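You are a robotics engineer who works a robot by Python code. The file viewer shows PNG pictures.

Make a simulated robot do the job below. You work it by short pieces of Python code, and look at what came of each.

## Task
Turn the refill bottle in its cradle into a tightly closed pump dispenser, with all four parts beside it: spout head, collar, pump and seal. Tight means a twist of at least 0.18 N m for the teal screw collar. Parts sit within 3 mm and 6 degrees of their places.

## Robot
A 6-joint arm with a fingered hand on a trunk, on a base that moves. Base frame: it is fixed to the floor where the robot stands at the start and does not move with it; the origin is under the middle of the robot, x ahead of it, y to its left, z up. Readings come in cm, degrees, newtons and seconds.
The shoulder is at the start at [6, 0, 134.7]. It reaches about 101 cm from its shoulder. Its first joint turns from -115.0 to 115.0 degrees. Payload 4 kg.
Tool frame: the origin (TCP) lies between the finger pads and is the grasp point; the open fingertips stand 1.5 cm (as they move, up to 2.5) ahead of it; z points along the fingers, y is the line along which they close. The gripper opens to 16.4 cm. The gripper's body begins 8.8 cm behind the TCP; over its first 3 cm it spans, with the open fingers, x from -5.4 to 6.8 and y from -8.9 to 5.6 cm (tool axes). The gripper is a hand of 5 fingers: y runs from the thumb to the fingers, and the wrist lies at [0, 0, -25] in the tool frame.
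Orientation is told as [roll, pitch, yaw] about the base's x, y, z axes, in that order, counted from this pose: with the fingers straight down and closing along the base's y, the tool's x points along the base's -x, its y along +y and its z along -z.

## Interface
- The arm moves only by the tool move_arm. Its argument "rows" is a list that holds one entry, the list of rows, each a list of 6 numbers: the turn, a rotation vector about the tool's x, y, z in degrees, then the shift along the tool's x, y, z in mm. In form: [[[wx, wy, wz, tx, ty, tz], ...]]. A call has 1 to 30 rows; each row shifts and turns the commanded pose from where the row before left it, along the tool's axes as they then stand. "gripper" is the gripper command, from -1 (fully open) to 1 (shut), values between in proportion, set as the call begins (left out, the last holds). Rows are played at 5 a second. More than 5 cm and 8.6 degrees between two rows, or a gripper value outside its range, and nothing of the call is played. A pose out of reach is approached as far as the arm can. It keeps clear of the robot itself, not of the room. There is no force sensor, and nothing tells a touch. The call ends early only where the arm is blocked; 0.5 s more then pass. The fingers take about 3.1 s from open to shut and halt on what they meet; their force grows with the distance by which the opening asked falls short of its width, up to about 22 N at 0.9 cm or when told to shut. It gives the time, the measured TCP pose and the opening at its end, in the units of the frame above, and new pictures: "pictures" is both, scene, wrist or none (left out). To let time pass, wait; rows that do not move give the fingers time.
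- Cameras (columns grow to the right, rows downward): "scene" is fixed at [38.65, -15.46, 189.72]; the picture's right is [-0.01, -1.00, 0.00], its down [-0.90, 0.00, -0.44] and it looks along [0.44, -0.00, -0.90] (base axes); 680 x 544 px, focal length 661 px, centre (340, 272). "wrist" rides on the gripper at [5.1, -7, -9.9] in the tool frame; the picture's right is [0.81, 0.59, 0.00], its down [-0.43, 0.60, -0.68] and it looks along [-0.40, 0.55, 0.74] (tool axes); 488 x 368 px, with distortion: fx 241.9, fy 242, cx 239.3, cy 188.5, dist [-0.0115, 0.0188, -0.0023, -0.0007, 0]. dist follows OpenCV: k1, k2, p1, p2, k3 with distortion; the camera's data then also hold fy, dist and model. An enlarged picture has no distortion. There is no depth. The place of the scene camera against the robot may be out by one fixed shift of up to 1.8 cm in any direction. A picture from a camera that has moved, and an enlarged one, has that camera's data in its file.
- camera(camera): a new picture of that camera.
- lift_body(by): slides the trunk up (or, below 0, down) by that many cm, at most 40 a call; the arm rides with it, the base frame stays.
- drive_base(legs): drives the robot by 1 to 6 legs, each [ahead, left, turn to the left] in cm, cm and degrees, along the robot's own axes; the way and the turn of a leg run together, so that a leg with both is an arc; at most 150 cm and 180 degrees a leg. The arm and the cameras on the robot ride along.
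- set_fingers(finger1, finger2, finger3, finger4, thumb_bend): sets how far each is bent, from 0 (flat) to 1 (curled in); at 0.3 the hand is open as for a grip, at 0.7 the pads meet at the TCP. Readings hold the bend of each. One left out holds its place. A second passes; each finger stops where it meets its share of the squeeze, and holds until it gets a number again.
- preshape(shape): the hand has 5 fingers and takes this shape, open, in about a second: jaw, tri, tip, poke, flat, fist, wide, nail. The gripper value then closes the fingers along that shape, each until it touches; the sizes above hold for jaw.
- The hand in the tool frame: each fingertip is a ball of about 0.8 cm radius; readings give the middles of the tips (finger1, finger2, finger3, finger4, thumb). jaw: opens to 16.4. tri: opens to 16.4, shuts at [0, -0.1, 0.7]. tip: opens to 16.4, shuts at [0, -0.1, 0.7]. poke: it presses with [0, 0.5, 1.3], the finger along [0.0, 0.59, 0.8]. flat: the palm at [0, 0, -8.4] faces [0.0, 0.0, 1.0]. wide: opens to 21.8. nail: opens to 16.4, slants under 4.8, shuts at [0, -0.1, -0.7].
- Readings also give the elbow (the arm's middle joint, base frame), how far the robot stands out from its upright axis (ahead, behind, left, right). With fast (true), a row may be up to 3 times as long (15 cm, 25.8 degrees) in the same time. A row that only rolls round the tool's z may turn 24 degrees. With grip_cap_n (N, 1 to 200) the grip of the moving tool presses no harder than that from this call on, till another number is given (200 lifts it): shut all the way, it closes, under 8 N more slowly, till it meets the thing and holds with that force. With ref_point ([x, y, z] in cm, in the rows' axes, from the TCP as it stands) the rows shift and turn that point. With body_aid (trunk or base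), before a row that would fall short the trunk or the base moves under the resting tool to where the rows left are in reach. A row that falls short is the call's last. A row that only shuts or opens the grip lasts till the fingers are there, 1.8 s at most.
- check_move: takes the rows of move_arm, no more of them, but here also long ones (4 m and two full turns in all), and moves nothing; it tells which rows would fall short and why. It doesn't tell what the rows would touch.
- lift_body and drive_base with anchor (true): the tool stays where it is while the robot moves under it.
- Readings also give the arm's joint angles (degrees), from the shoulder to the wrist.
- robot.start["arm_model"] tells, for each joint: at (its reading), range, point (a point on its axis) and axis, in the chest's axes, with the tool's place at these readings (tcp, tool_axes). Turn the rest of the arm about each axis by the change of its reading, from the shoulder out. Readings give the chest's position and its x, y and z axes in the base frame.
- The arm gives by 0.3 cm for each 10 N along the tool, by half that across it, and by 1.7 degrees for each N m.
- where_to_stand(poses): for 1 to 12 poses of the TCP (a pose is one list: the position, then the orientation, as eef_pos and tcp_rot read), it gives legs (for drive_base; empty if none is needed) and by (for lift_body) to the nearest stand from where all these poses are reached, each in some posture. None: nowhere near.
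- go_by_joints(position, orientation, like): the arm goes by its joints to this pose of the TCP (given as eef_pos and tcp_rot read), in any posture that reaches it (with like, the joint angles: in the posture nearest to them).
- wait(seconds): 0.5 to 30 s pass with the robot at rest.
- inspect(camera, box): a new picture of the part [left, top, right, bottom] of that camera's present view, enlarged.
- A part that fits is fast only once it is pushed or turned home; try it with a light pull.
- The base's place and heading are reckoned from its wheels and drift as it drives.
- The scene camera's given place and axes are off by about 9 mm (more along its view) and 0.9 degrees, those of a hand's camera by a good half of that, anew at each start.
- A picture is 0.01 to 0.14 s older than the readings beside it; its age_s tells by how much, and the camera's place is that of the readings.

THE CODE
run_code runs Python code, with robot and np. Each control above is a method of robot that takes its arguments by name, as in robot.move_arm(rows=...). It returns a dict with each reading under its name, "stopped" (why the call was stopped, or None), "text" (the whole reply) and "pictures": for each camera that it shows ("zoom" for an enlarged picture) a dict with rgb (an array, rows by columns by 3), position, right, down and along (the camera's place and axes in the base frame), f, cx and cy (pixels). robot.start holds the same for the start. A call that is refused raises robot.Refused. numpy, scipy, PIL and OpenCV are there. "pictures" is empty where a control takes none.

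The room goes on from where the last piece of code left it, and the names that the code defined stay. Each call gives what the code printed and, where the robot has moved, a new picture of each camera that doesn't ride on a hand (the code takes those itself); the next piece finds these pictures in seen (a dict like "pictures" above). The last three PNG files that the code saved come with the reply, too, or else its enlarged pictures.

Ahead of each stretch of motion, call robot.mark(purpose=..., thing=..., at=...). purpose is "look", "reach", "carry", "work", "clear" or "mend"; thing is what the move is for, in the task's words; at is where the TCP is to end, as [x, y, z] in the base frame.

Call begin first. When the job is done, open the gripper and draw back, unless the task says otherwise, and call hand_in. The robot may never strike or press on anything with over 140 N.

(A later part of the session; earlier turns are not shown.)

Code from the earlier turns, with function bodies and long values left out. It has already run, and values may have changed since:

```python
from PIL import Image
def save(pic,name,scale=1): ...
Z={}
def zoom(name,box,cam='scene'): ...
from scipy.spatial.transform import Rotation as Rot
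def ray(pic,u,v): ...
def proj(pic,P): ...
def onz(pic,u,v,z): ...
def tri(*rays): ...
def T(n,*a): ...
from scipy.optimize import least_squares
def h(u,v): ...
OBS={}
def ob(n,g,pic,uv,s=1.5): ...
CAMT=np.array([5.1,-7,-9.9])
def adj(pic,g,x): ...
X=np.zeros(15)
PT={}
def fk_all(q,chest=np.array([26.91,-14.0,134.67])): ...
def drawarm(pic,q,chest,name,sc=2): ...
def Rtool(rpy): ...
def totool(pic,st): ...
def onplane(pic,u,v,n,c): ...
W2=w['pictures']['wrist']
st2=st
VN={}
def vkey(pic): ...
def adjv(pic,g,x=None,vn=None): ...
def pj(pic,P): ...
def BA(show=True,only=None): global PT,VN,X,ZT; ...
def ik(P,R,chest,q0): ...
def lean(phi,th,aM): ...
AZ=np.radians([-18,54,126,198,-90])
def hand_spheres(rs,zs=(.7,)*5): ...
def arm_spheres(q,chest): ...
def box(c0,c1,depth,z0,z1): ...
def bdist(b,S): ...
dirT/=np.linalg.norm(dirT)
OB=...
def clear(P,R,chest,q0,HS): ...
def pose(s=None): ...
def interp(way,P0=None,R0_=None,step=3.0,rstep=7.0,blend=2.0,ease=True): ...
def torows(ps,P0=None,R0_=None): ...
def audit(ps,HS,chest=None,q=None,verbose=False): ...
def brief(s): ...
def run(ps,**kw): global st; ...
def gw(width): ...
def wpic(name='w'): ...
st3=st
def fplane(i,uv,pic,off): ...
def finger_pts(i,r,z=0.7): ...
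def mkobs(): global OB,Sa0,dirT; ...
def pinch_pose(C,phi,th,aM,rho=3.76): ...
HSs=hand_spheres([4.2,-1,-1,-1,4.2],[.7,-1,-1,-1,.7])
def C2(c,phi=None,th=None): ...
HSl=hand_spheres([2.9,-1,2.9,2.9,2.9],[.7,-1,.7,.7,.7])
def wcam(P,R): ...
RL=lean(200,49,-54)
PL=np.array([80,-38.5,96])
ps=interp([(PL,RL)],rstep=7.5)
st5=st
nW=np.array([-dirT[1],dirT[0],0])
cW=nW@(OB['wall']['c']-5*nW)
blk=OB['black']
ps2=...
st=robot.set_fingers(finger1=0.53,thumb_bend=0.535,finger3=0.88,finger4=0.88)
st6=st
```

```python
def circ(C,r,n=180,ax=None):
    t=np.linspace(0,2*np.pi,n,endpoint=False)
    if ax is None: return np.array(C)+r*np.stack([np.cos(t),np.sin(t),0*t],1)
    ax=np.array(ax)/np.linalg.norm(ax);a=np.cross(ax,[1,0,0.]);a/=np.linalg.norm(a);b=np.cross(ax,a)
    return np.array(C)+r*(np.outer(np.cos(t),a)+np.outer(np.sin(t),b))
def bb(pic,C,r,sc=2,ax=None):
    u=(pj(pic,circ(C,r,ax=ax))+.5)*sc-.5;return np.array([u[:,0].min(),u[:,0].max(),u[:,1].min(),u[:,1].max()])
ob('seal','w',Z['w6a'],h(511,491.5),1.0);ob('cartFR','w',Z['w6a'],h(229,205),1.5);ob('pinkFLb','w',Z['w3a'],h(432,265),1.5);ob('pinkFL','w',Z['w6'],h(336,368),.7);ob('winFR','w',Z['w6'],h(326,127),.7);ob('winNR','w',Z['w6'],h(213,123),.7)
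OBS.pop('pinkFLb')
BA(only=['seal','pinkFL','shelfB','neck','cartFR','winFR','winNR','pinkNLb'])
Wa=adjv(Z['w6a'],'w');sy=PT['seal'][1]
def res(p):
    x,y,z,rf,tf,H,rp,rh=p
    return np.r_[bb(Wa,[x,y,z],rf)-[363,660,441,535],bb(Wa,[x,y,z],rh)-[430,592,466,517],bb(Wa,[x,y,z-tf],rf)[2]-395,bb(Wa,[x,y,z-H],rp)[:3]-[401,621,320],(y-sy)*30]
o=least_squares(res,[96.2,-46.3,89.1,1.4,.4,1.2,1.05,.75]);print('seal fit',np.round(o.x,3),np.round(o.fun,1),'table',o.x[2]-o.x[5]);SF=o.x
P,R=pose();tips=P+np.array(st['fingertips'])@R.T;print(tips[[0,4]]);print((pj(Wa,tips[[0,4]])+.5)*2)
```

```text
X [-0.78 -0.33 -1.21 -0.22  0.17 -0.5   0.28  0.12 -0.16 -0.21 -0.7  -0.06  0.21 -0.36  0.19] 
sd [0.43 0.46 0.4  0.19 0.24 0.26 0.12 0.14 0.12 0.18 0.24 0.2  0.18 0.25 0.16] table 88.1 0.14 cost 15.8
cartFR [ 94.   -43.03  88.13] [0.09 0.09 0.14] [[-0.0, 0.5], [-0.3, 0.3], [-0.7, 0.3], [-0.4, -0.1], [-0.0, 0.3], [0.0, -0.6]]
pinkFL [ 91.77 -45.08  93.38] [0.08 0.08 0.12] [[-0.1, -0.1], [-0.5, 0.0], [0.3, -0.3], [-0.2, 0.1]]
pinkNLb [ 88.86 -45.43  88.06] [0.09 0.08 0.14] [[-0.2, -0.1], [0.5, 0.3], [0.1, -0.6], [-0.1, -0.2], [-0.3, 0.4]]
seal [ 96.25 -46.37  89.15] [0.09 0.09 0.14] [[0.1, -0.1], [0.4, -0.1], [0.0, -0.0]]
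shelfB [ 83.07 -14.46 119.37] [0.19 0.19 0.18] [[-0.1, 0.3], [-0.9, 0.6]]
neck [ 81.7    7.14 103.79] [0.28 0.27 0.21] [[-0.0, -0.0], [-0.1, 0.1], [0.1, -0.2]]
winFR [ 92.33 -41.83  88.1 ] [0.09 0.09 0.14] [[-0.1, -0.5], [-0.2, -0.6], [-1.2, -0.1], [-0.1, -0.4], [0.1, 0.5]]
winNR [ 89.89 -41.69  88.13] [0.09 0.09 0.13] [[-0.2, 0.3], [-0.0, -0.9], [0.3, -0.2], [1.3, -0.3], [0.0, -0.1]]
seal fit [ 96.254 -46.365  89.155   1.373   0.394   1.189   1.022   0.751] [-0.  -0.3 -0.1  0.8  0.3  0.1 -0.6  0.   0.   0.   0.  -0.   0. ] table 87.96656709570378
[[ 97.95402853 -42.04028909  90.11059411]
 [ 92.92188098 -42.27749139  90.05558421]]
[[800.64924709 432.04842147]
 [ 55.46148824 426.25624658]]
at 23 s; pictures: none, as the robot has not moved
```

```python
def midpose(C,phi,th,tips=None):
    t=np.array(st['fingertips'] if tips is None else tips);m=(t[0]+t[4])/2
    d=t[0]-t[4];aM=np.degrees(np.arctan2(-d[0],d[1]))
    R=lean(phi,th,aM);return np.array(C)-R@m,R
dv=VN[vkey(Z['w6a'])][:3];print('view offset',dv)
tgt=np.array([SF[0]-0.07,SF[1]+0.30,87.96+1.0])-dv
way=[midpose(tgt+[0,1.8,0.75],92,42.5),midpose(tgt,91,40)]
ps=interp(way,step=1.0,rstep=2);audit(ps,HSs)
robot.mark(purpose='reach',thing='seal',at=np.round(ps[-1][0],1).tolist())
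run(ps);st7=st
wpic('w7');zoom('w7a',[160,45,320,165],'wrist');
def bright(name,g=0.6,sc=2):
    a=np.asarray(Z[name]['rgb']).astype(float)/255;im=Image.fromarray((255*a**g).astype('uint8'));im=im.resize((im.width*sc,im.height*sc),Image.LANCZOS);im.save(name+'.png');return im
bright('w7a')
```

```text
view offset [-0.00763045  0.00148992  0.00802318]
6 rows; clear {'shelf': 2.05, 'wall': 0.84, 'pink': 0.59, 'table': 0.08, 'purple': 2.16} qmin [ 12.  35.   0.  60. -46.  71.  46.] qmax [ 16.  40.   0.  68. -40.  72.  52.] qend [ 16.  40.   0.  60. -40.  72.  46.]
{'time': 25.1, 'eef_pos': [96.42, -48.31, 91.76], 'tcp_rot': [33.5, -22.4, -149.0], 'grip_width': 3.52, 'bend': [0.53, 1.0, 0.78, 0.79, 0.53], 'joint angles': [16.5, 39.0, 0.0, 60.3, -39.8, 71.6, 45.8], 'chest position': [26.85, -13.8, 88.86], 'stopped': None}
tips [[4.05, -1.37, 0.69], [-1.24, -1.73, -4.69], [0.67, 0.4, -0.93], [0.43, -0.58, -1.09], [0.0, -4.18, 0.64]]
err [0.1  0.   0.01] [0.44 0.05 0.12]
w7a {'position': array([ 96.14, -35.34,  93.89]), 'right': array([ 0.9996,  0.0284, -0.0092]), 'down': array([ 0.013 , -0.1351,  0.9908]), 'along': array([ 0.0269, -0.9904, -0.1354]), 'f': np.float64(737.2), 'cx': np.float64(241.5), 'cy': np.float64(439.8), 'age_s': np.float64(0.031), 'rgb': (372, 488, 3)}
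at 25 s; pictures: scene, w7.png, w7a.png
```

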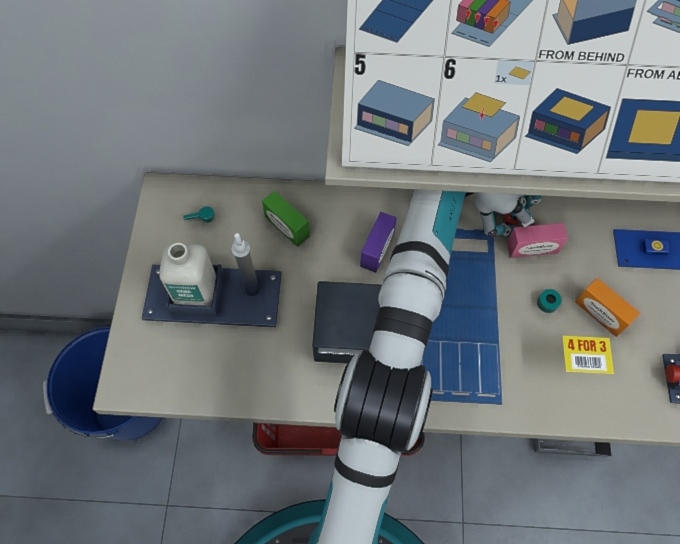

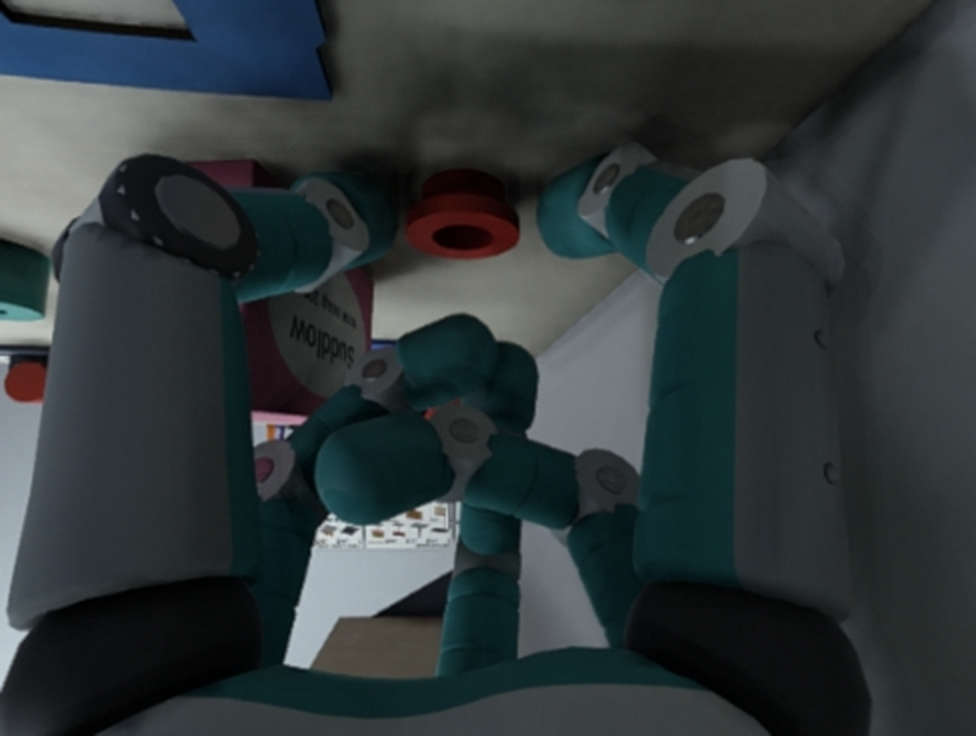

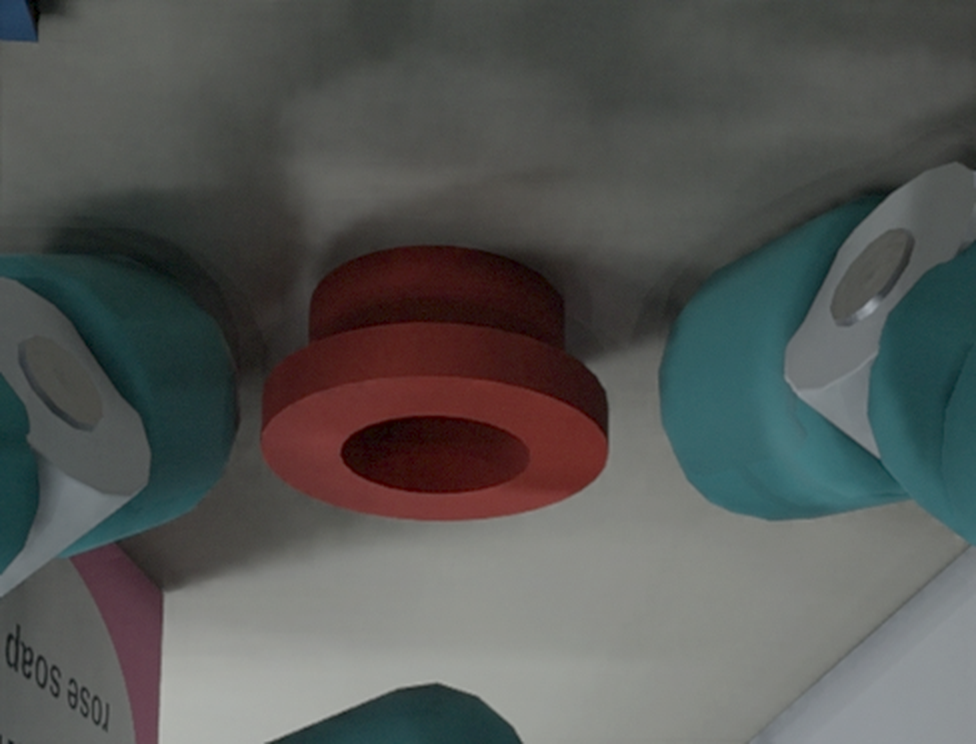

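```python
st=robot.set_fingers(finger1=0.585,thumb_bend=0.585);brief(st);st8=st
wpic('w8');zoom('w8a',[160,55,320,175],'wrist');bright('w8a')
```

```text
{'time': 26.4, 'eef_pos': [96.43, -48.28, 91.76], 'tcp_rot': [33.5, -22.4, -149.0], 'grip_width': 1.97, 'bend': [0.59, 1.0, 0.78, 0.79, 0.58], 'joint angles': [16.5, 39.0, 0.0, 60.4, -39.8, 71.6, 45.9], 'chest position': [26.86, -13.8, 88.86], 'stopped': None}
tips [[2.92, -0.98, 0.67], [-1.24, -1.73, -4.69], [0.67, 0.4, -0.93], [0.43, -0.58, -1.09], [-0.03, -2.94, 0.49]]
w8a {'position': array([ 96.15, -35.32,  93.89]), 'right': array([ 0.9996,  0.0287, -0.0092]), 'down': array([ 0.013 , -0.1349,  0.9908]), 'along': array([ 0.0272, -0.9905, -0.1352]), 'f': np.float64(737.2), 'cx': np.float64(241.5), 'cy': np.float64(409.5), 'age_s': np.float64(0.031), 'rgb': (372, 488, 3)}
at 26 s; pictures: scene, w8.png, w8a.png
```

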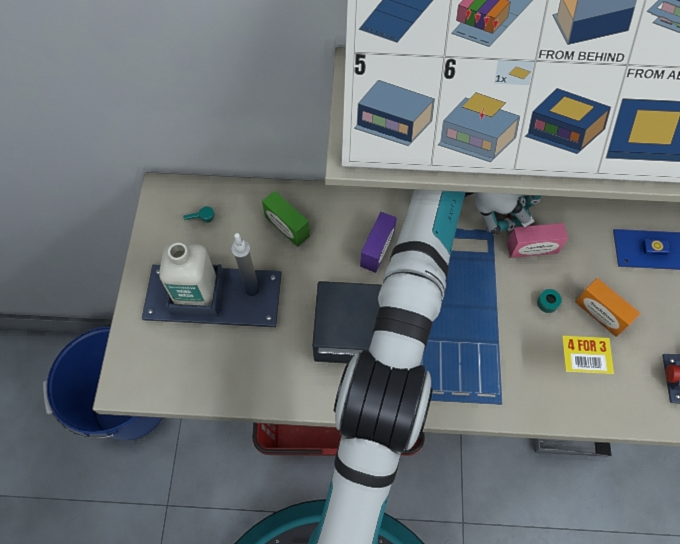

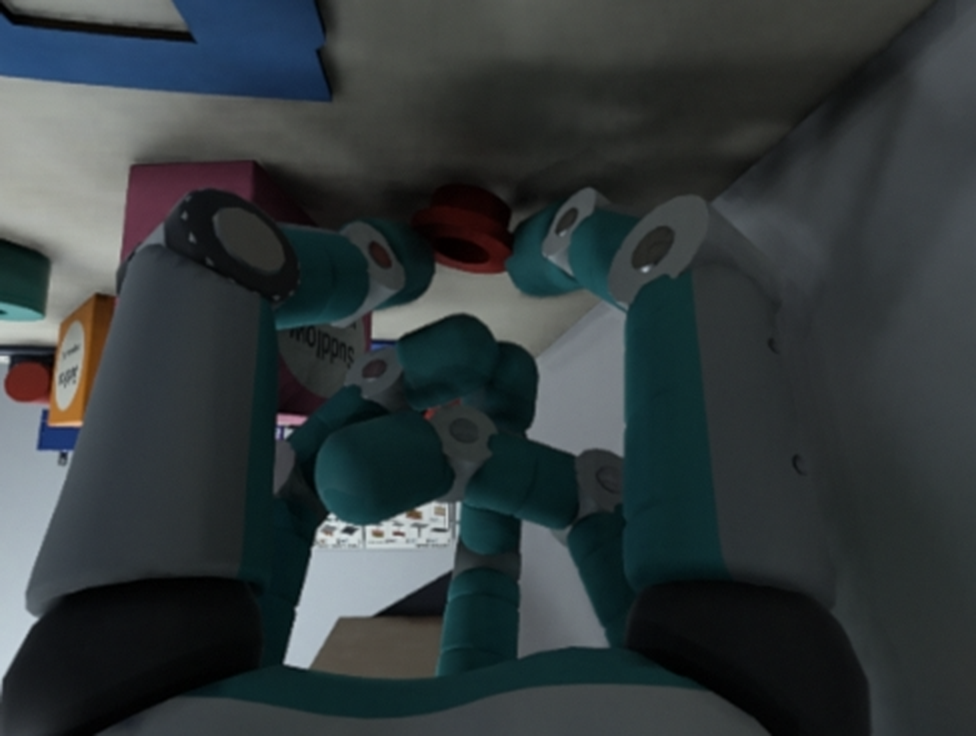

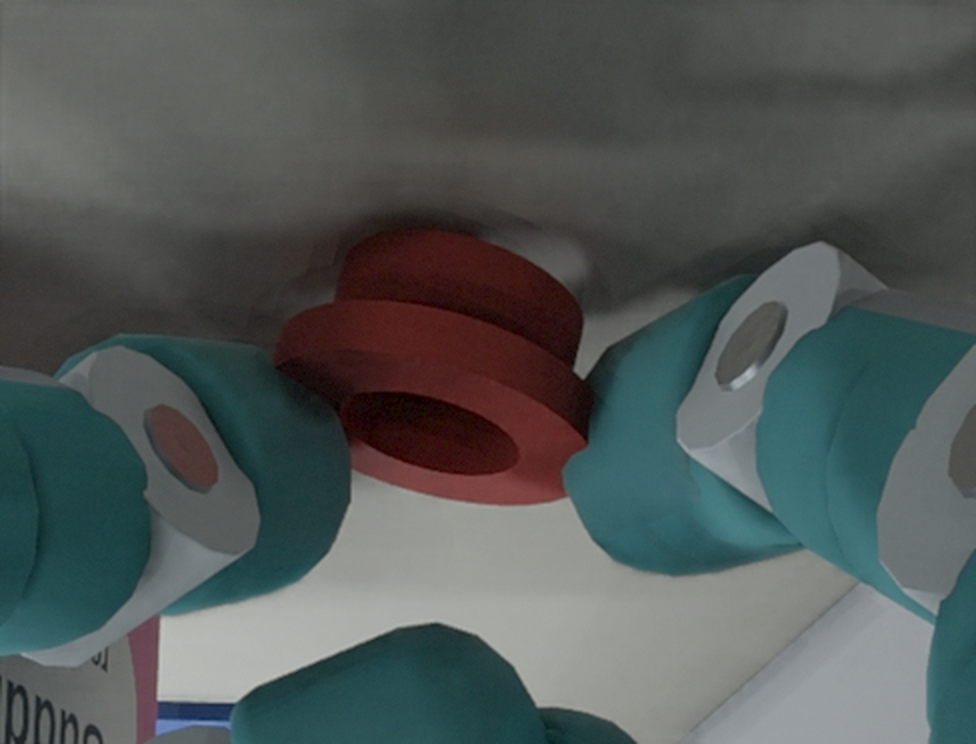

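```python
robot.mark(purpose='mend',thing='seal',at=list(st['eef_pos']))
st=robot.set_fingers(finger1=0.545,thumb_bend=0.545);brief(st);st9=st
wpic('w9');zoom('w9a',[160,55,320,175],'wrist');bright('w9a')
```

```text
{'time': 27.5, 'eef_pos': [96.43, -48.28, 91.77], 'tcp_rot': [33.5, -22.4, -149.0], 'grip_width': 3.27, 'bend': [0.54, 1.0, 0.78, 0.79, 0.54], 'joint angles': [16.5, 39.0, 0.0, 60.4, -39.8, 71.6, 45.9], 'chest position': [26.86, -13.8, 88.86], 'stopped': None}
tips [[3.79, -1.28, 0.58], [-1.24, -1.73, -4.69], [0.67, 0.4, -0.93], [0.43, -0.58, -1.09], [0.03, -3.96, 0.65]]
w9a {'position': array([ 96.14, -35.31,  93.89]), 'right': array([ 0.9996,  0.0288, -0.0091]), 'down': array([ 0.013 , -0.1346,  0.9908]), 'along': array([ 0.0273, -0.9905, -0.1349]), 'f': np.float64(737.2), 'cx': np.float64(241.5), 'cy': np.float64(409.5), 'age_s': np.float64(0.015), 'rgb': (372, 488, 3)}
at 28 s; pictures: scene, w9.png, w9a.png
```

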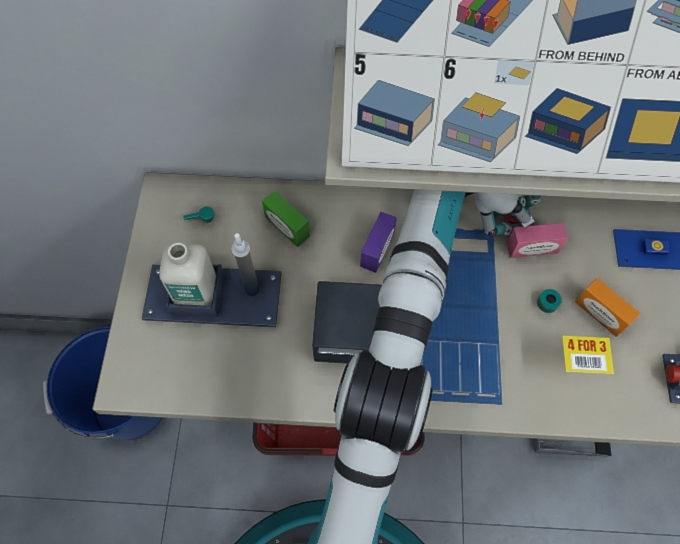

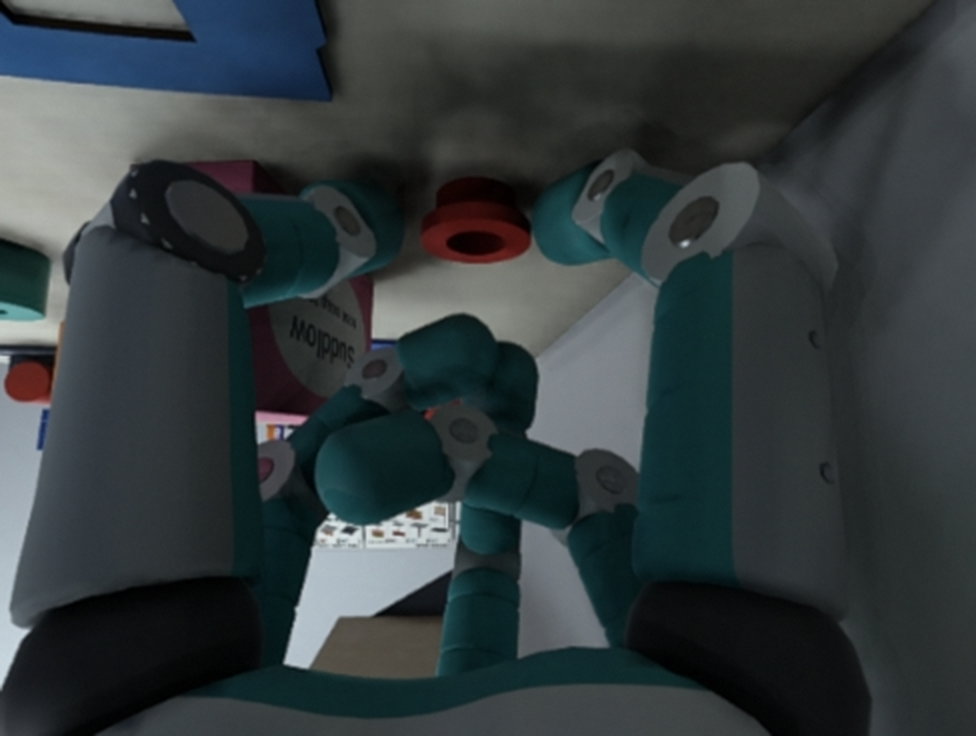

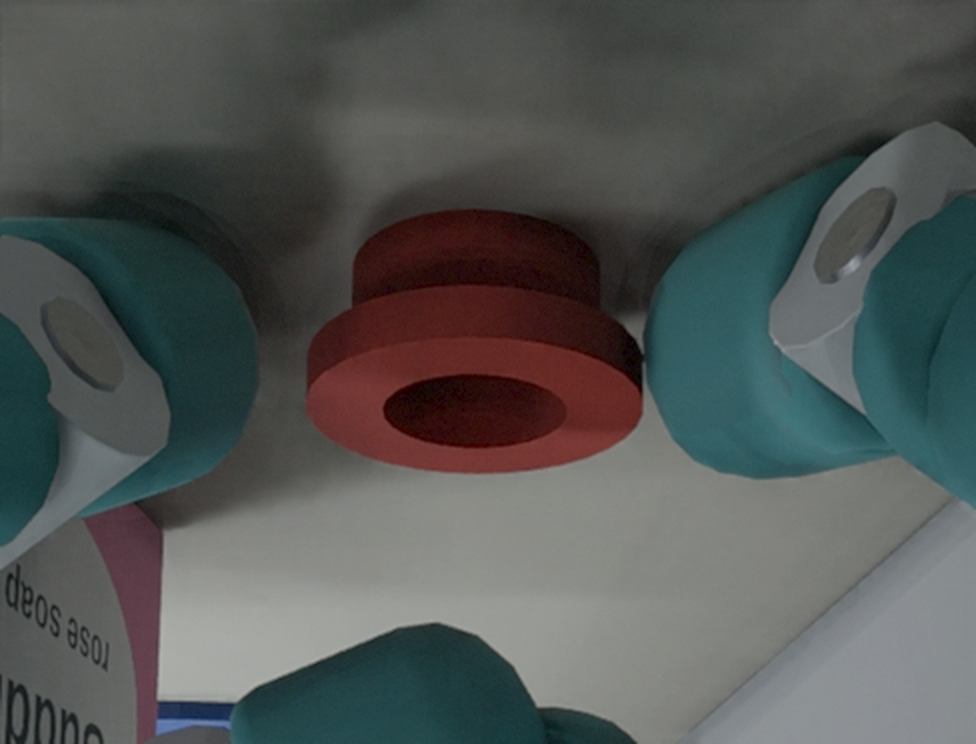

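```python
def sealfit(name,e,z=None):
    Wa=adj(Z[name],'w',X)
    o=least_squares(lambda p:bb(Wa,p,1.373)-e,[96.2,-46.3,89.1]);return o.x,o.fun
for nm,e,s_,tv in[('w7a',[261,608,377,521],st7,[(785,385),(115,400)]),('w9a',[306,643,337,473],st9,[(770,340),(135,358)])]:
    C,f=sealfit(nm,e);P,R=pose(s_);Wa=adj(Z[nm],'w',X);Pc=np.array(Z[nm]['position'])-R@CAMT
    rho=4.3 if nm=='w7a' else 4.0
    tp=np.array([[rho*np.cos(AZ[i]),rho*np.sin(AZ[i]),.7] for i in(0,4)])@R.T+Pc
    print(nm,'seal top',np.round(C,2),np.round(f,1),'tcp',P,np.round(Pc,2),'\n tips',np.round(tp-C,2),'proj',np.round((pj(Wa,tp)+.5)*2))
```

```text
w7a seal top [ 96.15 -46.42  89.14] [ 0.2 -0.2 -0.5  0.6] tcp [ 96.42 -48.31  91.76] [ 96.48 -48.32  91.77] 
 tips [[ 2.77  0.41 -0.14]
 [-2.28  0.26 -0.1 ]] proj [[793. 425.]
 [142. 426.]]
w9a seal top [ 96.48 -46.73  89.13] [ 0.2 -0.2 -0.5  0.6] tcp [ 96.43 -48.28  91.77] [ 96.48 -48.29  91.77] 
 tips [[ 2.28  0.56  0.02]
 [-2.42  0.42  0.06]] proj [[765. 393.]
 [169. 394.]]
at 28 s; pictures: none, as the robot has not moved
```

```python
def shift(d,n=2,**kw):
    global st
    P,R=pose();v=10*R.T@np.array(d,float)/n
    st=robot.move_arm(rows=[[[0,0,0]+[round(float(x),3) for x in v]]*n],**kw);brief(st);print('moved',np.round(pose()[0]-P,2))
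robot.mark(purpose='reach',thing='seal',at=(pose()[0]+[.12,-.27,-.42]).round(1).tolist())
shift([.12,-.27,-.42],grip_cap_n=5);st10=st
zoom('w10a',[160,55,320,175],'wrist');bright('w10a')
```

```text
{'time': 28.4, 'eef_pos': [96.54, -48.48, 91.3], 'tcp_rot': [33.5, -22.3, -149.0], 'grip_width': 3.15, 'bend': [0.55, 1.0, 0.79, 0.79, 0.54], 'joint angles': [16.7, 39.6, 0.0, 59.9, -39.7, 71.4, 45.8], 'chest position': [26.85, -13.79, 88.87], 'stopped': None}
tips [[3.78, -1.28, 0.61], [-1.24, -1.73, -4.69], [0.74, 0.46, -1.07], [0.44, -0.65, -1.15], [-0.02, -3.93, 0.56]]
moved [ 0.11 -0.2  -0.47]
w10a {'position': array([ 96.24, -35.62,  93.47]), 'right': array([ 0.9995,  0.0295, -0.0066]), 'down': array([ 0.0106, -0.1364,  0.9906]), 'along': array([ 0.0284, -0.9902, -0.1366]), 'f': np.float64(737.2), 'cx': np.float64(241.5), 'cy': np.float64(409.5), 'age_s': np.float64(0.032), 'rgb': (372, 488, 3)}
at 28 s; pictures: scene, w10a.png
```

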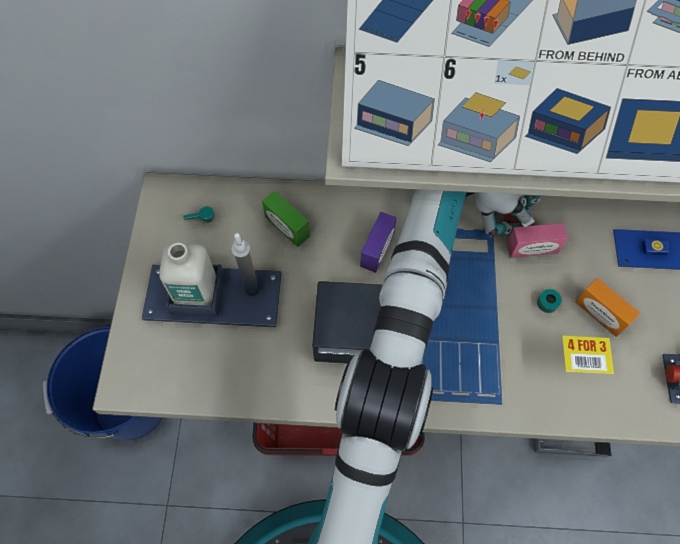

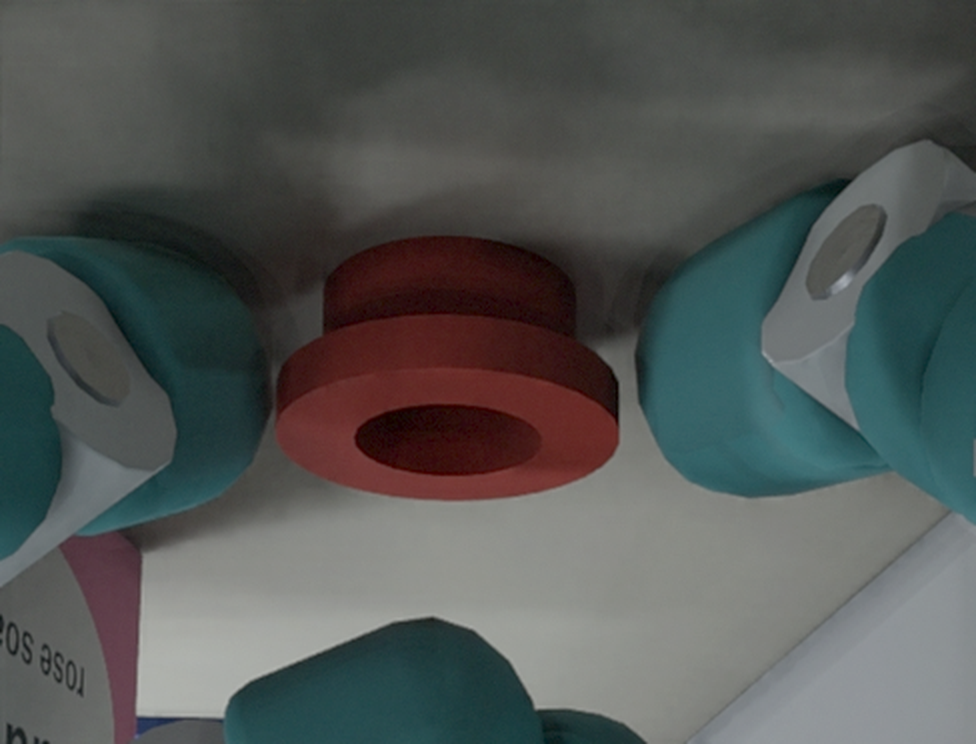

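```python
st=robot.set_fingers(finger1=0.573,thumb_bend=0.573);brief(st);st11=st
zoom('w11a',[160,55,320,175],'wrist');bright('w11a')
```

```text
{'time': 29.5, 'eef_pos': [96.67, -48.4, 91.3], 'tcp_rot': [33.5, -22.3, -149.0], 'grip_width': 2.72, 'bend': [0.56, 1.0, 0.79, 0.79, 0.57], 'joint angles': [16.7, 39.6, 0.0, 60.0, -39.8, 71.3, 45.9], 'chest position': [26.85, -13.8, 88.86], 'stopped': None}
tips [[3.69, -1.02, 0.64], [-1.24, -1.73, -4.69], [0.74, 0.46, -1.07], [0.45, -0.81, -1.21], [0.01, -3.29, 0.6]]
w11a {'position': array([ 96.15, -35.64,  93.37]), 'right': array([ 0.9996,  0.0295, -0.0063]), 'down': array([ 0.0102, -0.1359,  0.9907]), 'along': array([ 0.0284, -0.9902, -0.1362]), 'f': np.float64(737.2), 'cx': np.float64(241.5), 'cy': np.float64(409.5), 'age_s': np.float64(0.026), 'rgb': (372, 488, 3)}
at 30 s; pictures: scene, w11a.png
```

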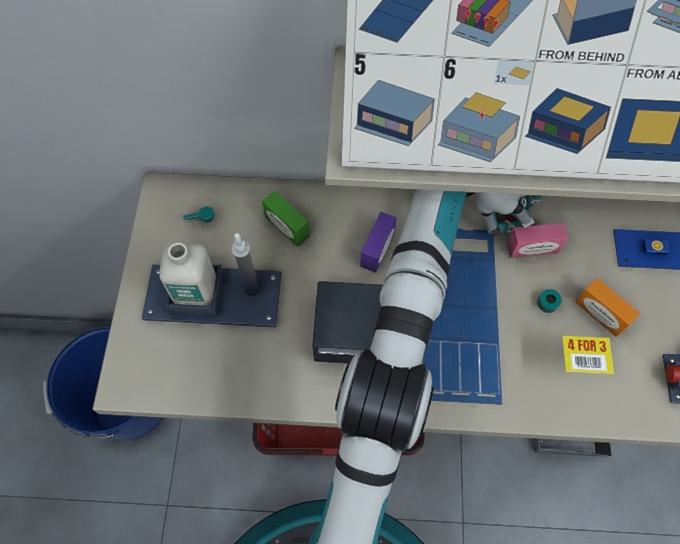

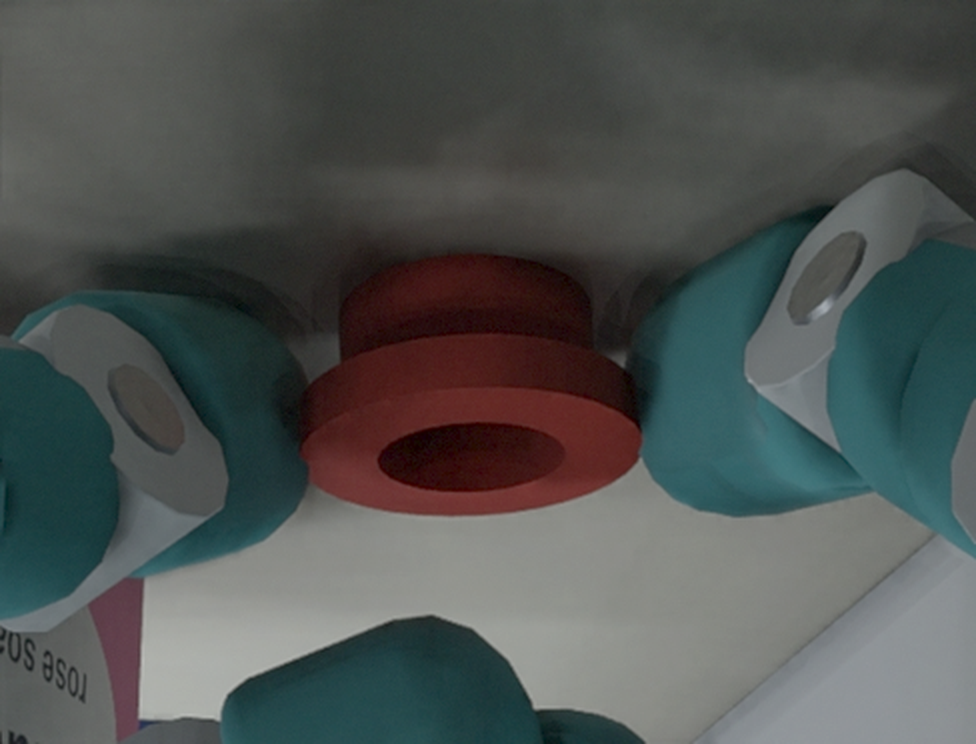

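```python
P,R=pose()
ps=interp([(P+[0,0.9,0.7],None),(np.array(st6['eef_pos'])+[0,0,.1],Rtool(st6['tcp_rot']))],step=0.9,rstep=2);audit(ps,HSs)
robot.mark(purpose='carry',thing='seal',at=np.round(ps[-1][0],1).tolist())
run(ps);st12=st
zoom('w12a',[160,55,320,175],'wrist');bright('w12a')
```

```text
7 rows; clear {'shelf': 1.92, 'wall': 0.52, 'pink': 1.0, 'table': -0.09, 'purple': 1.79} qmin [ 12.  34.   0.  59. -47.  71.  46.] qmax [ 16.  40.   0.  69. -40.  72.  53.] qend [ 12.  34.   0.  69. -47.  71.  53.]
{'time': 31.5, 'eef_pos': [95.42, -44.17, 93.37], 'tcp_rot': [39.4, -24.7, -149.8], 'grip_width': 2.71, 'bend': [0.56, 1.0, 0.79, 0.79, 0.57], 'joint angles': [11.8, 33.0, 0.0, 70.3, -46.9, 70.1, 53.3], 'chest position': [26.85, -13.79, 88.86], 'stopped': None}
tips [[3.5, -1.13, 0.64], [-1.24, -1.73, -4.69], [0.74, 0.46, -1.07], [0.45, -0.81, -1.21], [-0.02, -3.4, 0.64]]
err [-0.17 -0.03  0.2 ] [-0.21 -0.01  0.08]
w12a {'position': array([ 94.71, -31.2 ,  94.01]), 'right': array([0.9983, 0.058 , 0.0024]), 'down': array([-0.0003, -0.0378,  0.9992]), 'along': array([ 0.0581, -0.9976, -0.0377]), 'f': np.float64(737.2), 'cx': np.float64(241.5), 'cy': np.float64(409.5), 'age_s': np.float64(0.017), 'rgb': (372, 488, 3)}
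at 32 s; pictures: scene, w12a.png
```

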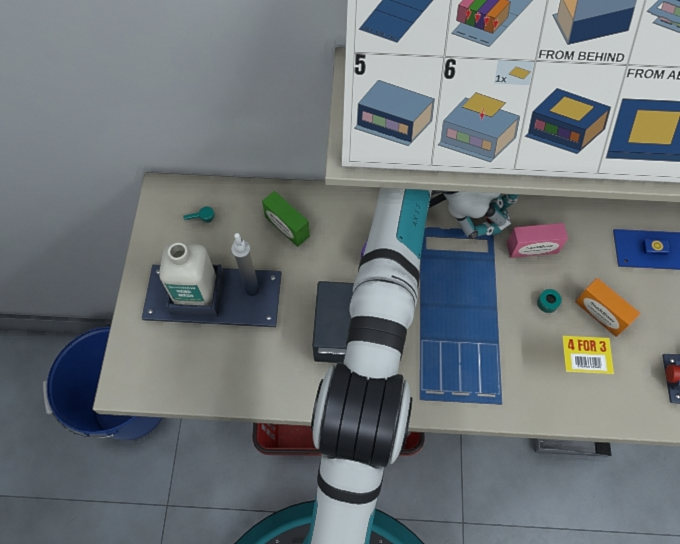

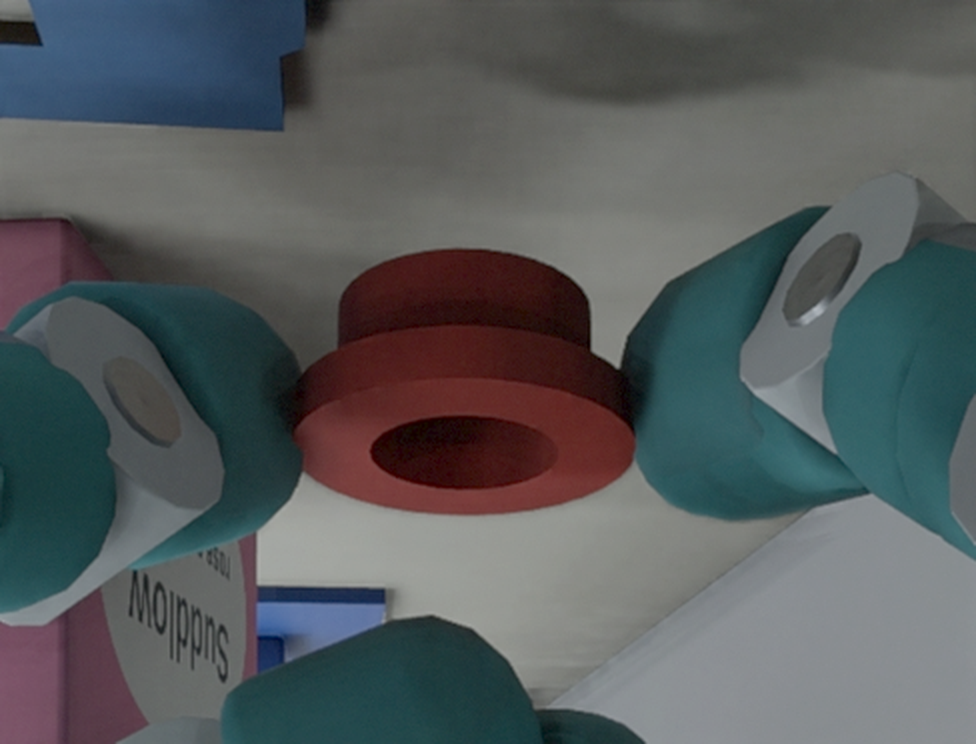

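```python
def sealtool(name,e,hole=None,low=None):
    Wt=adj(totool(Z['w3'],st3),'w',X);Wt['position']=Wt['position']-totool(Z['w3'],st3)['position']+CAMT
    q=dict(Wt);q.update(f=Z[name]['f'],cx=Z[name]['cx'],cy=Z[name]['cy'],dist=None);q.pop('fy',None);return q
psA=interp([C2([91,-42.2,ZT+2.7],93,46),C2([86.5,-42.0,ZT+3.1],107,46),([74.5,-38,97.5],lean(165,42,-54))],step=2.5,rstep=7)
q1=audit(psA,HSs)
OB['pump']=box([80.9,-0.4],[80.9,-3.4],3,ZT,107.5);OB['bottle']=box([78,11],[78,3.3],7.5,ZT,102)
ch=np.array(st['chest position'])+[0,0,20]
print(clear(psA[-1][0]+[0,0,20],psA[-1][1],ch,q1,HSs))
```

```text
14 rows; clear {'shelf': 1.61, 'wall': 3.36, 'pink': 1.87, 'table': 1.56, 'purple': 1.55, 'black': 2.02} qmin [ 12. -18.   0.  73. -50.  28. -74.] qmax [ 38.  31.   0. 125.  26.  70.  56.] qend [ 38. -18.   0. 125.  26.  37. -74.]
(array([ 37.80666004, -18.43925473,   0.        , 124.64918355,  25.54138098,  36.92796235, -74.28705566]), np.float64(1.4210854715202004e-14), {'shelf': 5.66, 'wall': 26.73, 'pink': 26.93, 'table': 25.78, 'purple': 27.04, 'black': 21.16, 'orange': 26.27, 'green': 36.76, 'card': 20.7, 'pump': 31.98, 'bottle': 39.17})
at 32 s; pictures: none, as the robot has not moved
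```

```python
psA=interp([C2([91,-42.2,ZT+2.6],93,46.5),C2([86.5,-42.0,ZT+3.1],107,46),([76,-37.5,97.5],lean(148,42,-54))],step=2.5,rstep=7)
q1=audit(psA,HSs)
c_=[clear(psA[-1][0]+[0,0,dz],psA[-1][1],np.array(st['chest position'])+[0,0,dz],q1,HSs)[2]['shelf'] for dz in range(0,21,4)];print(c_)
assert min(c_)>2.5 and q1[1]>-16
robot.mark(purpose='carry',thing='seal',at=np.round(psA[-1][0],1).tolist())
run(psA)
robot.mark(purpose='carry',thing='seal',at=np.round(psA[-1][0]+[0,0,20],1).tolist())
st=robot.lift_body(by=20);brief(st);st13=st
wpic('w13');zoom('w13a',[160,55,320,175],'wrist');bright('w13a')
```

```text
11 rows; clear {'shelf': 1.69, 'wall': 3.41, 'pink': 1.87, 'table': 1.53, 'purple': 1.5, 'black': 1.88} qmin [ 12. -18.   0.  73. -50.  32. -27.] qmax [ 27.  31.   0. 124.  -6.  70.  56.] qend [ 27. -18.   0. 124.  -6.  32. -27.]
[12.64, 10.09, 7.75, 5.64, 4.26, 4.2]
Traceback (most recent call last):
  File "code36", line 5, in <module>
    assert min(c_)>2.5 and q1[1]>-16
           ^^^^^^^^^^^^^^^^^^^^^^^^^
AssertionError
at 32 s; pictures: none, as the robot has not moved
```

```python
for Pe,phi in [([77,-39,96],120),([76,-39.5,96],110),([78,-39,96],130),([76,-40,96],120)]:
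    psA=interp([C2([91,-42.2,ZT+2.6],93,46.5),C2([86.5,-42.0,ZT+3.1],104,46),(Pe,lean(phi,42,-54))],step=2.5,rstep=7)
    q1=audit(psA,HSs)
    print([clear(psA[-1][0]+[0,0,dz],psA[-1][1],np.array(st['chest position'])+[0,0,dz],q1,HSs)[2]['shelf'] for dz in range(0,21,4)])
```

```text
9 rows; clear {'shelf': 1.55, 'wall': 3.44, 'pink': 1.87, 'table': 1.53, 'purple': 1.49, 'black': 1.24} qmin [ 12.  -9.   0.  73. -50.  45.  30.] qmax [ 17.  31.   0. 119. -40.  70.  56.] qend [ 17.  -9.   0. 119. -40.  45.  30.]
[9.97, 8.27, 5.47, 3.71, 2.39, 1.12]
10 rows; clear {'shelf': 1.28, 'wall': 3.34, 'pink': 1.86, 'table': 1.53, 'purple': 1.5, 'black': 1.12} qmin [ 12.  -7.   0.  73. -50.  52.  41.] qmax [ 15.  31.   0. 117. -44.  70.  56.] qend [ 15.  -7.   0. 117. -44.  52.  41.]
[8.21, 7.61, 5.38, 3.53, 2.42, 1.5]
9 rows; clear {'shelf': 1.6, 'wall': 3.38, 'pink': 1.87, 'table': 1.53, 'purple': 1.5, 'black': 1.53} qmin [ 12. -11.   0.  73. -50.  38.  15.] qmax [ 20.  31.   0. 120. -33.  70.  56.] qend [ 20. -11.   0. 120. -33.  38.  15.]
[11.21, 8.31, 5.53, 3.55, 2.32, 0.79]
10 rows; clear {'shelf': 1.37, 'wall': 3.33, 'pink': 1.86, 'table': 1.53, 'purple': 1.5, 'black': 1.54} qmin [ 12. -10.   0.  73. -50.  44.  28.] qmax [ 19.  31.   0. 120. -40.  70.  56.] qend [ 19. -10.   0. 120. -40.  44.  28.]
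[11.02, 8.86, 6.29, 4.6, 3.25, 2.07]
at 32 s; pictures: none, as the robot has not moved
```

```python
psA=interp([C2([91,-42.2,ZT+2.5],93,47),C2([86.5,-42.1,ZT+3.0],104,47),([75,-40,96.3],lean(123,42,-54))],step=2.5,rstep=7)
q1=audit(psA,HSs)
c_=[clear(psA[-1][0]+[0,0,dz],psA[-1][1],np.array(st['chest position'])+[0,0,dz],q1,HSs)[2]['shelf'] for dz in range(0,21,4)];print(c_)
assert min(c_)>2.5 and q1[1]>-16
robot.mark(purpose='carry',thing='seal',at=np.round(psA[-1][0],1).tolist())
run(psA)
robot.mark(purpose='carry',thing='seal',at=np.round(psA[-1][0]+[0,0,20],1).tolist())
st=robot.lift_body(by=20);brief(st);st13=st
wpic('w13');zoom('w13a',[160,55,320,175],'wrist');bright('w13a')
```

```text
10 rows; clear {'shelf': 1.76, 'wall': 3.39, 'pink': 1.87, 'table': 1.48, 'purple': 1.45, 'black': 1.58} qmin [ 12. -13.   0.  73. -52.  42.  22.] qmax [ 20.  31.   0. 122. -37.  70.  57.] qend [ 20. -13.   0. 122. -37.  42.  22.]
[12.49, 9.56, 7.34, 5.71, 4.27, 3.26]
{'time': 34.1, 'eef_pos': [74.93, -39.73, 95.93], 'tcp_rot': [36.3, -23.0, -118.5], 'grip_width': 2.71, 'bend': [0.56, 1.0, 0.79, 0.79, 0.57], 'joint angles': [20.3, -13.4, 0.0, 122.4, -37.1, 41.4, 22.8], 'chest position': [26.73, -13.78, 88.96], 'stopped': None}
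tips [[3.5, -1.13, 0.64], [-1.24, -1.73, -4.69], [0.74, 0.46, -1.07], [0.45, -0.81, -1.21], [-0.02, -3.4, 0.64]]
err [-0.07  0.27 -0.37] [ 0.04 -0.26  0.22]
{'time': 37.2, 'eef_pos': [74.88, -39.84, 115.92], 'tcp_rot': [36.1, -23.1, -118.7], 'grip_width': 2.71, 'bend': [0.56, 1.0, 0.79, 0.79, 0.57], 'joint angles': [20.3, -13.5, 0.0, 122.2, -36.9, 41.7, 22.5], 'chest position': [26.79, -13.85, 108.63], 'stopped': None}
tips [[3.5, -1.13, 0.64], [-1.24, -1.73, -4.69], [0.74, 0.46, -1.07], [0.45, -0.81, -1.21], [-0.02, -3.4, 0.64]]
w13a {'position': array([ 68.01, -28.96, 117.57]), 'right': array([0.8379, 0.5458, 0.003 ]), 'down': array([ 0.0489, -0.0805,  0.9956]), 'along': array([ 0.5436, -0.834 , -0.0942]), 'f': np.float64(737.2), 'cx': np.float64(241.5), 'cy': np.float64(409.5), 'age_s': np.float64(0.037), 'rgb': (372, 488, 3)}
at 37 s; pictures: scene, w13.png, w13a.png
```

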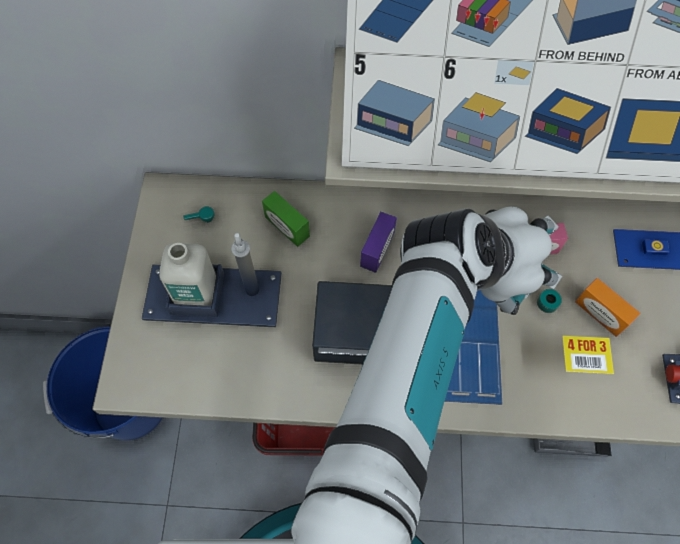

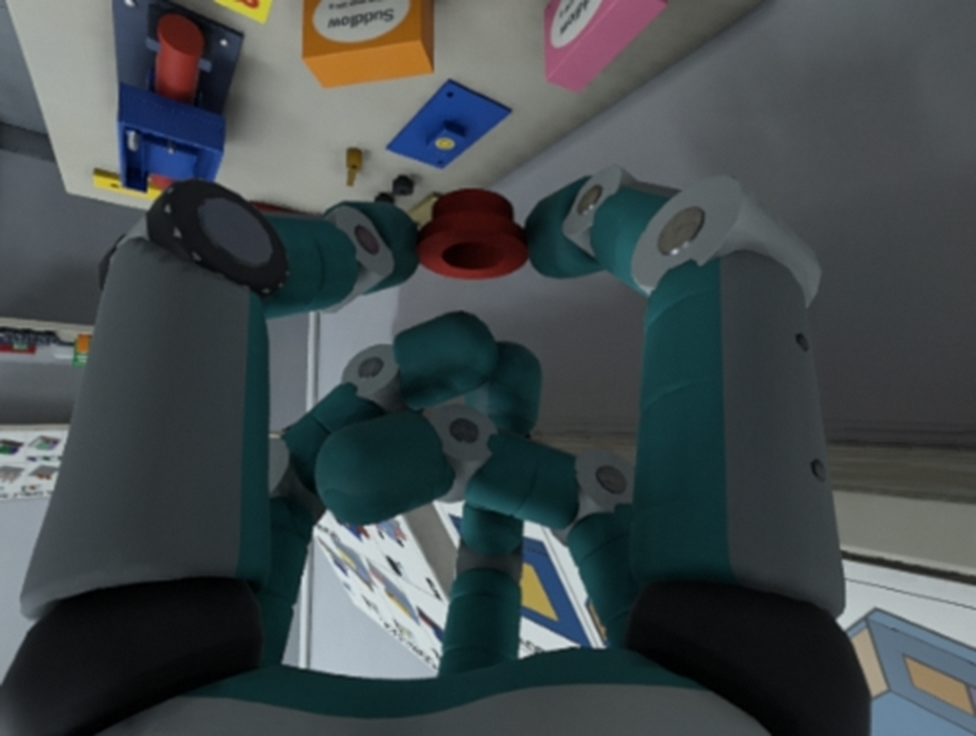

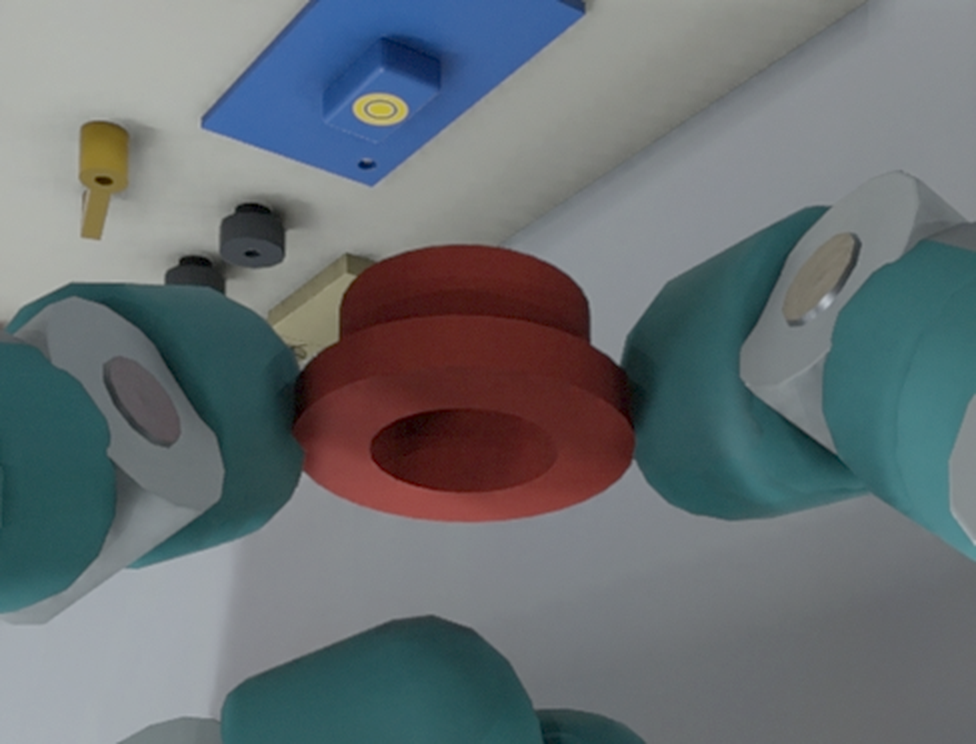

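```python
_t=totool(Z['w3'],st3)
CR=np.stack([[0.81,0.5864,0.0],[-0.4305,0.5961,-0.6777],[-0.3982,0.5483,0.7353]],1)
cs=[totool(Z[k],s_) for k,s_ in[('w3',st3),('w5',st5),('w6',st6),('w7',st7),('w9',st9),('w13',st13)]]+[totool(W2,st2)]
CR=np.mean([np.stack([c['right'],c['down'],c['along']],1) for c in cs],0);U,_,Vt=np.linalg.svd(CR);CR=U@Vt
print(CR.T,np.mean([c['position'] for c in cs],0))
def toolcam(name):
    q=dict(Z[name]);q['position']=CAMT.copy();q['right'],q['down'],q['along']=CR.T
    return adj(q,'w',X)
UP0=lean(0,40,-54).T@np.array([0,0,1.])
def axis_from(a,b,up):
    e1=np.cross(up,CR[:,2]);e1/=np.linalg.norm(e1);e2=np.cross(up,e1);v=up+np.radians(a)*e1+np.radians(b)*e2;return v/np.linalg.norm(v)
def held_seal(name,top,hole,plug,low):
    c=toolcam(name)
    def res(p):
        ax=axis_from(p[3],p[4],UP0);C=p[:3]
        return np.r_[bb(c,C,1.373,ax=ax)-top,bb(c,C,.751,ax=ax)-hole,bb(c,C-1.189*ax,1.022,ax=ax)[:3]-plug,bb(c,C-.394*ax,1.373,ax=ax)[2]-low]
    o=least_squares(res,[1.8,-2.3,.5,0,0]);ax=axis_from(*o.x[3:],UP0);print('seal in tool',np.round(o.x,2),np.round(o.fun,1));return o.x[:3],ax
held_seal('w12a',[294,636,378,514],[371,557,415,490],[338,591,248],325)
Cs,axs_=held_seal('w13a',[294,635,367,522],[371,557,408,492],[339,591,244],315)
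def place(Ct,axt,C,phi,aM=-54):
    R=lean(phi,40,aM);v=R@axt;rv=np.cross(v,[0,0,1.]);rv*=np.arcsin(np.linalg.norm(rv))/max(np.linalg.norm(rv),1e-9)
    R=Rot.from_rotvec(rv).as_matrix()@R;return np.array(C)-R@Ct,R
neck=PT['neck'].copy()
for phi in(150,165,180):
    ps=interp([([73.5,-12,114],lean((123+phi)/2+8,41,-54)),place(Cs,axs_,neck+[-3.5,0,4.2],phi)],step=4,rstep=7);q=audit(ps,HSs)
    print(clear(*place(Cs,axs_,neck+[0,0,.4],phi),np.array(st['chest position']),q,HSs))
```

```text
[[ 0.80921871  0.58750751  0.0000055 ]
 [-0.43211267  0.59518794 -0.67751749]
 [-0.39804989  0.54825746  0.73550666]] [ 5.07000183 -6.92553799 -9.88134406]
seal in tool [ 1.62 -2.25  0.59  0.3   1.55] [-1.5  0.3 -0.4  0.7  0.   1.2 -0.5 -1.2  0.9 -0.9  0.6  0.7]
seal in tool [ 1.62 -2.25  0.6   0.08  4.75] [-1.6  1.  -1.1 -0.6 -0.2  0.9 -0.3 -0.   1.1 -1.1  1.1  0.8]
13 rows; clear {'shelf': 3.68, 'pump': 4.37, 'bottle': 4.72} qmin [-38. -23.   0. 112. -43.  42.  24.] qmax [ 17.   3.   0. 132. -38.  58.  51.] qend [-38.   3.   0. 112. -39.  58.  51.]
(array([-35.47986317,   9.45433198,   0.        , 109.48757983, -41.20336791,  52.73034293,  52.75709938]), np.float64(3.4638958368304884e-14), {'shelf': 18.85, 'wall': 19.58, 'pink': 51.06, 'table': 14.83, 'purple': 27.05, 'black': 19.07, 'orange': 59.05, 'green': 19.55, 'card': 54.45, 'pump': 3.55, 'bottle': 0.91})
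14 rows; clear {'shelf': 3.69, 'pump': 4.76, 'bottle': 4.72} qmin [-36. -25.   0. 116. -41.  42.  23.] qmax [ 18.  -1.   0. 134. -37.  49.  37.] qend [-36.  -1.   0. 116. -37.  47.  36.]
(array([-33.22700377,   5.35449786,   0.        , 114.51424954, -39.71243121,  42.20645375,  38.06599062]), np.float64(1.5357819324611156e-08), {'shelf': 17.96, 'wall': 19.29, 'pink': 50.68, 'table': 14.83, 'purple': 26.6, 'black': 18.77, 'orange': 58.84, 'green': 19.0, 'card': 54.41, 'pump': 3.33, 'bottle': 0.91})
14 rows; clear {'shelf': 3.73, 'pump': 4.3, 'bottle': 4.72} qmin [-32. -28.   0. 120. -37.  38.  16.] qmax [ 18.  -5.   0. 136. -30.  43.  22.] qend [-32.  -5.   0. 120. -30.  38.  16.]
(array([-29.85230424,   2.23908007,   0.        , 118.15469674, -32.34391472,  32.29629264,  17.31698716]), np.float64(2.842170943040401e-14), {'shelf': 17.11, 'wall': 19.23, 'pink': 50.54, 'table': 14.83, 'purple': 26.28, 'black': 18.24, 'orange': 58.6, 'green': 18.51, 'card': 53.63, 'pump': 3.37, 'bottle': 0.91})
at 37 s; pictures: none, as the robot has not moved
```

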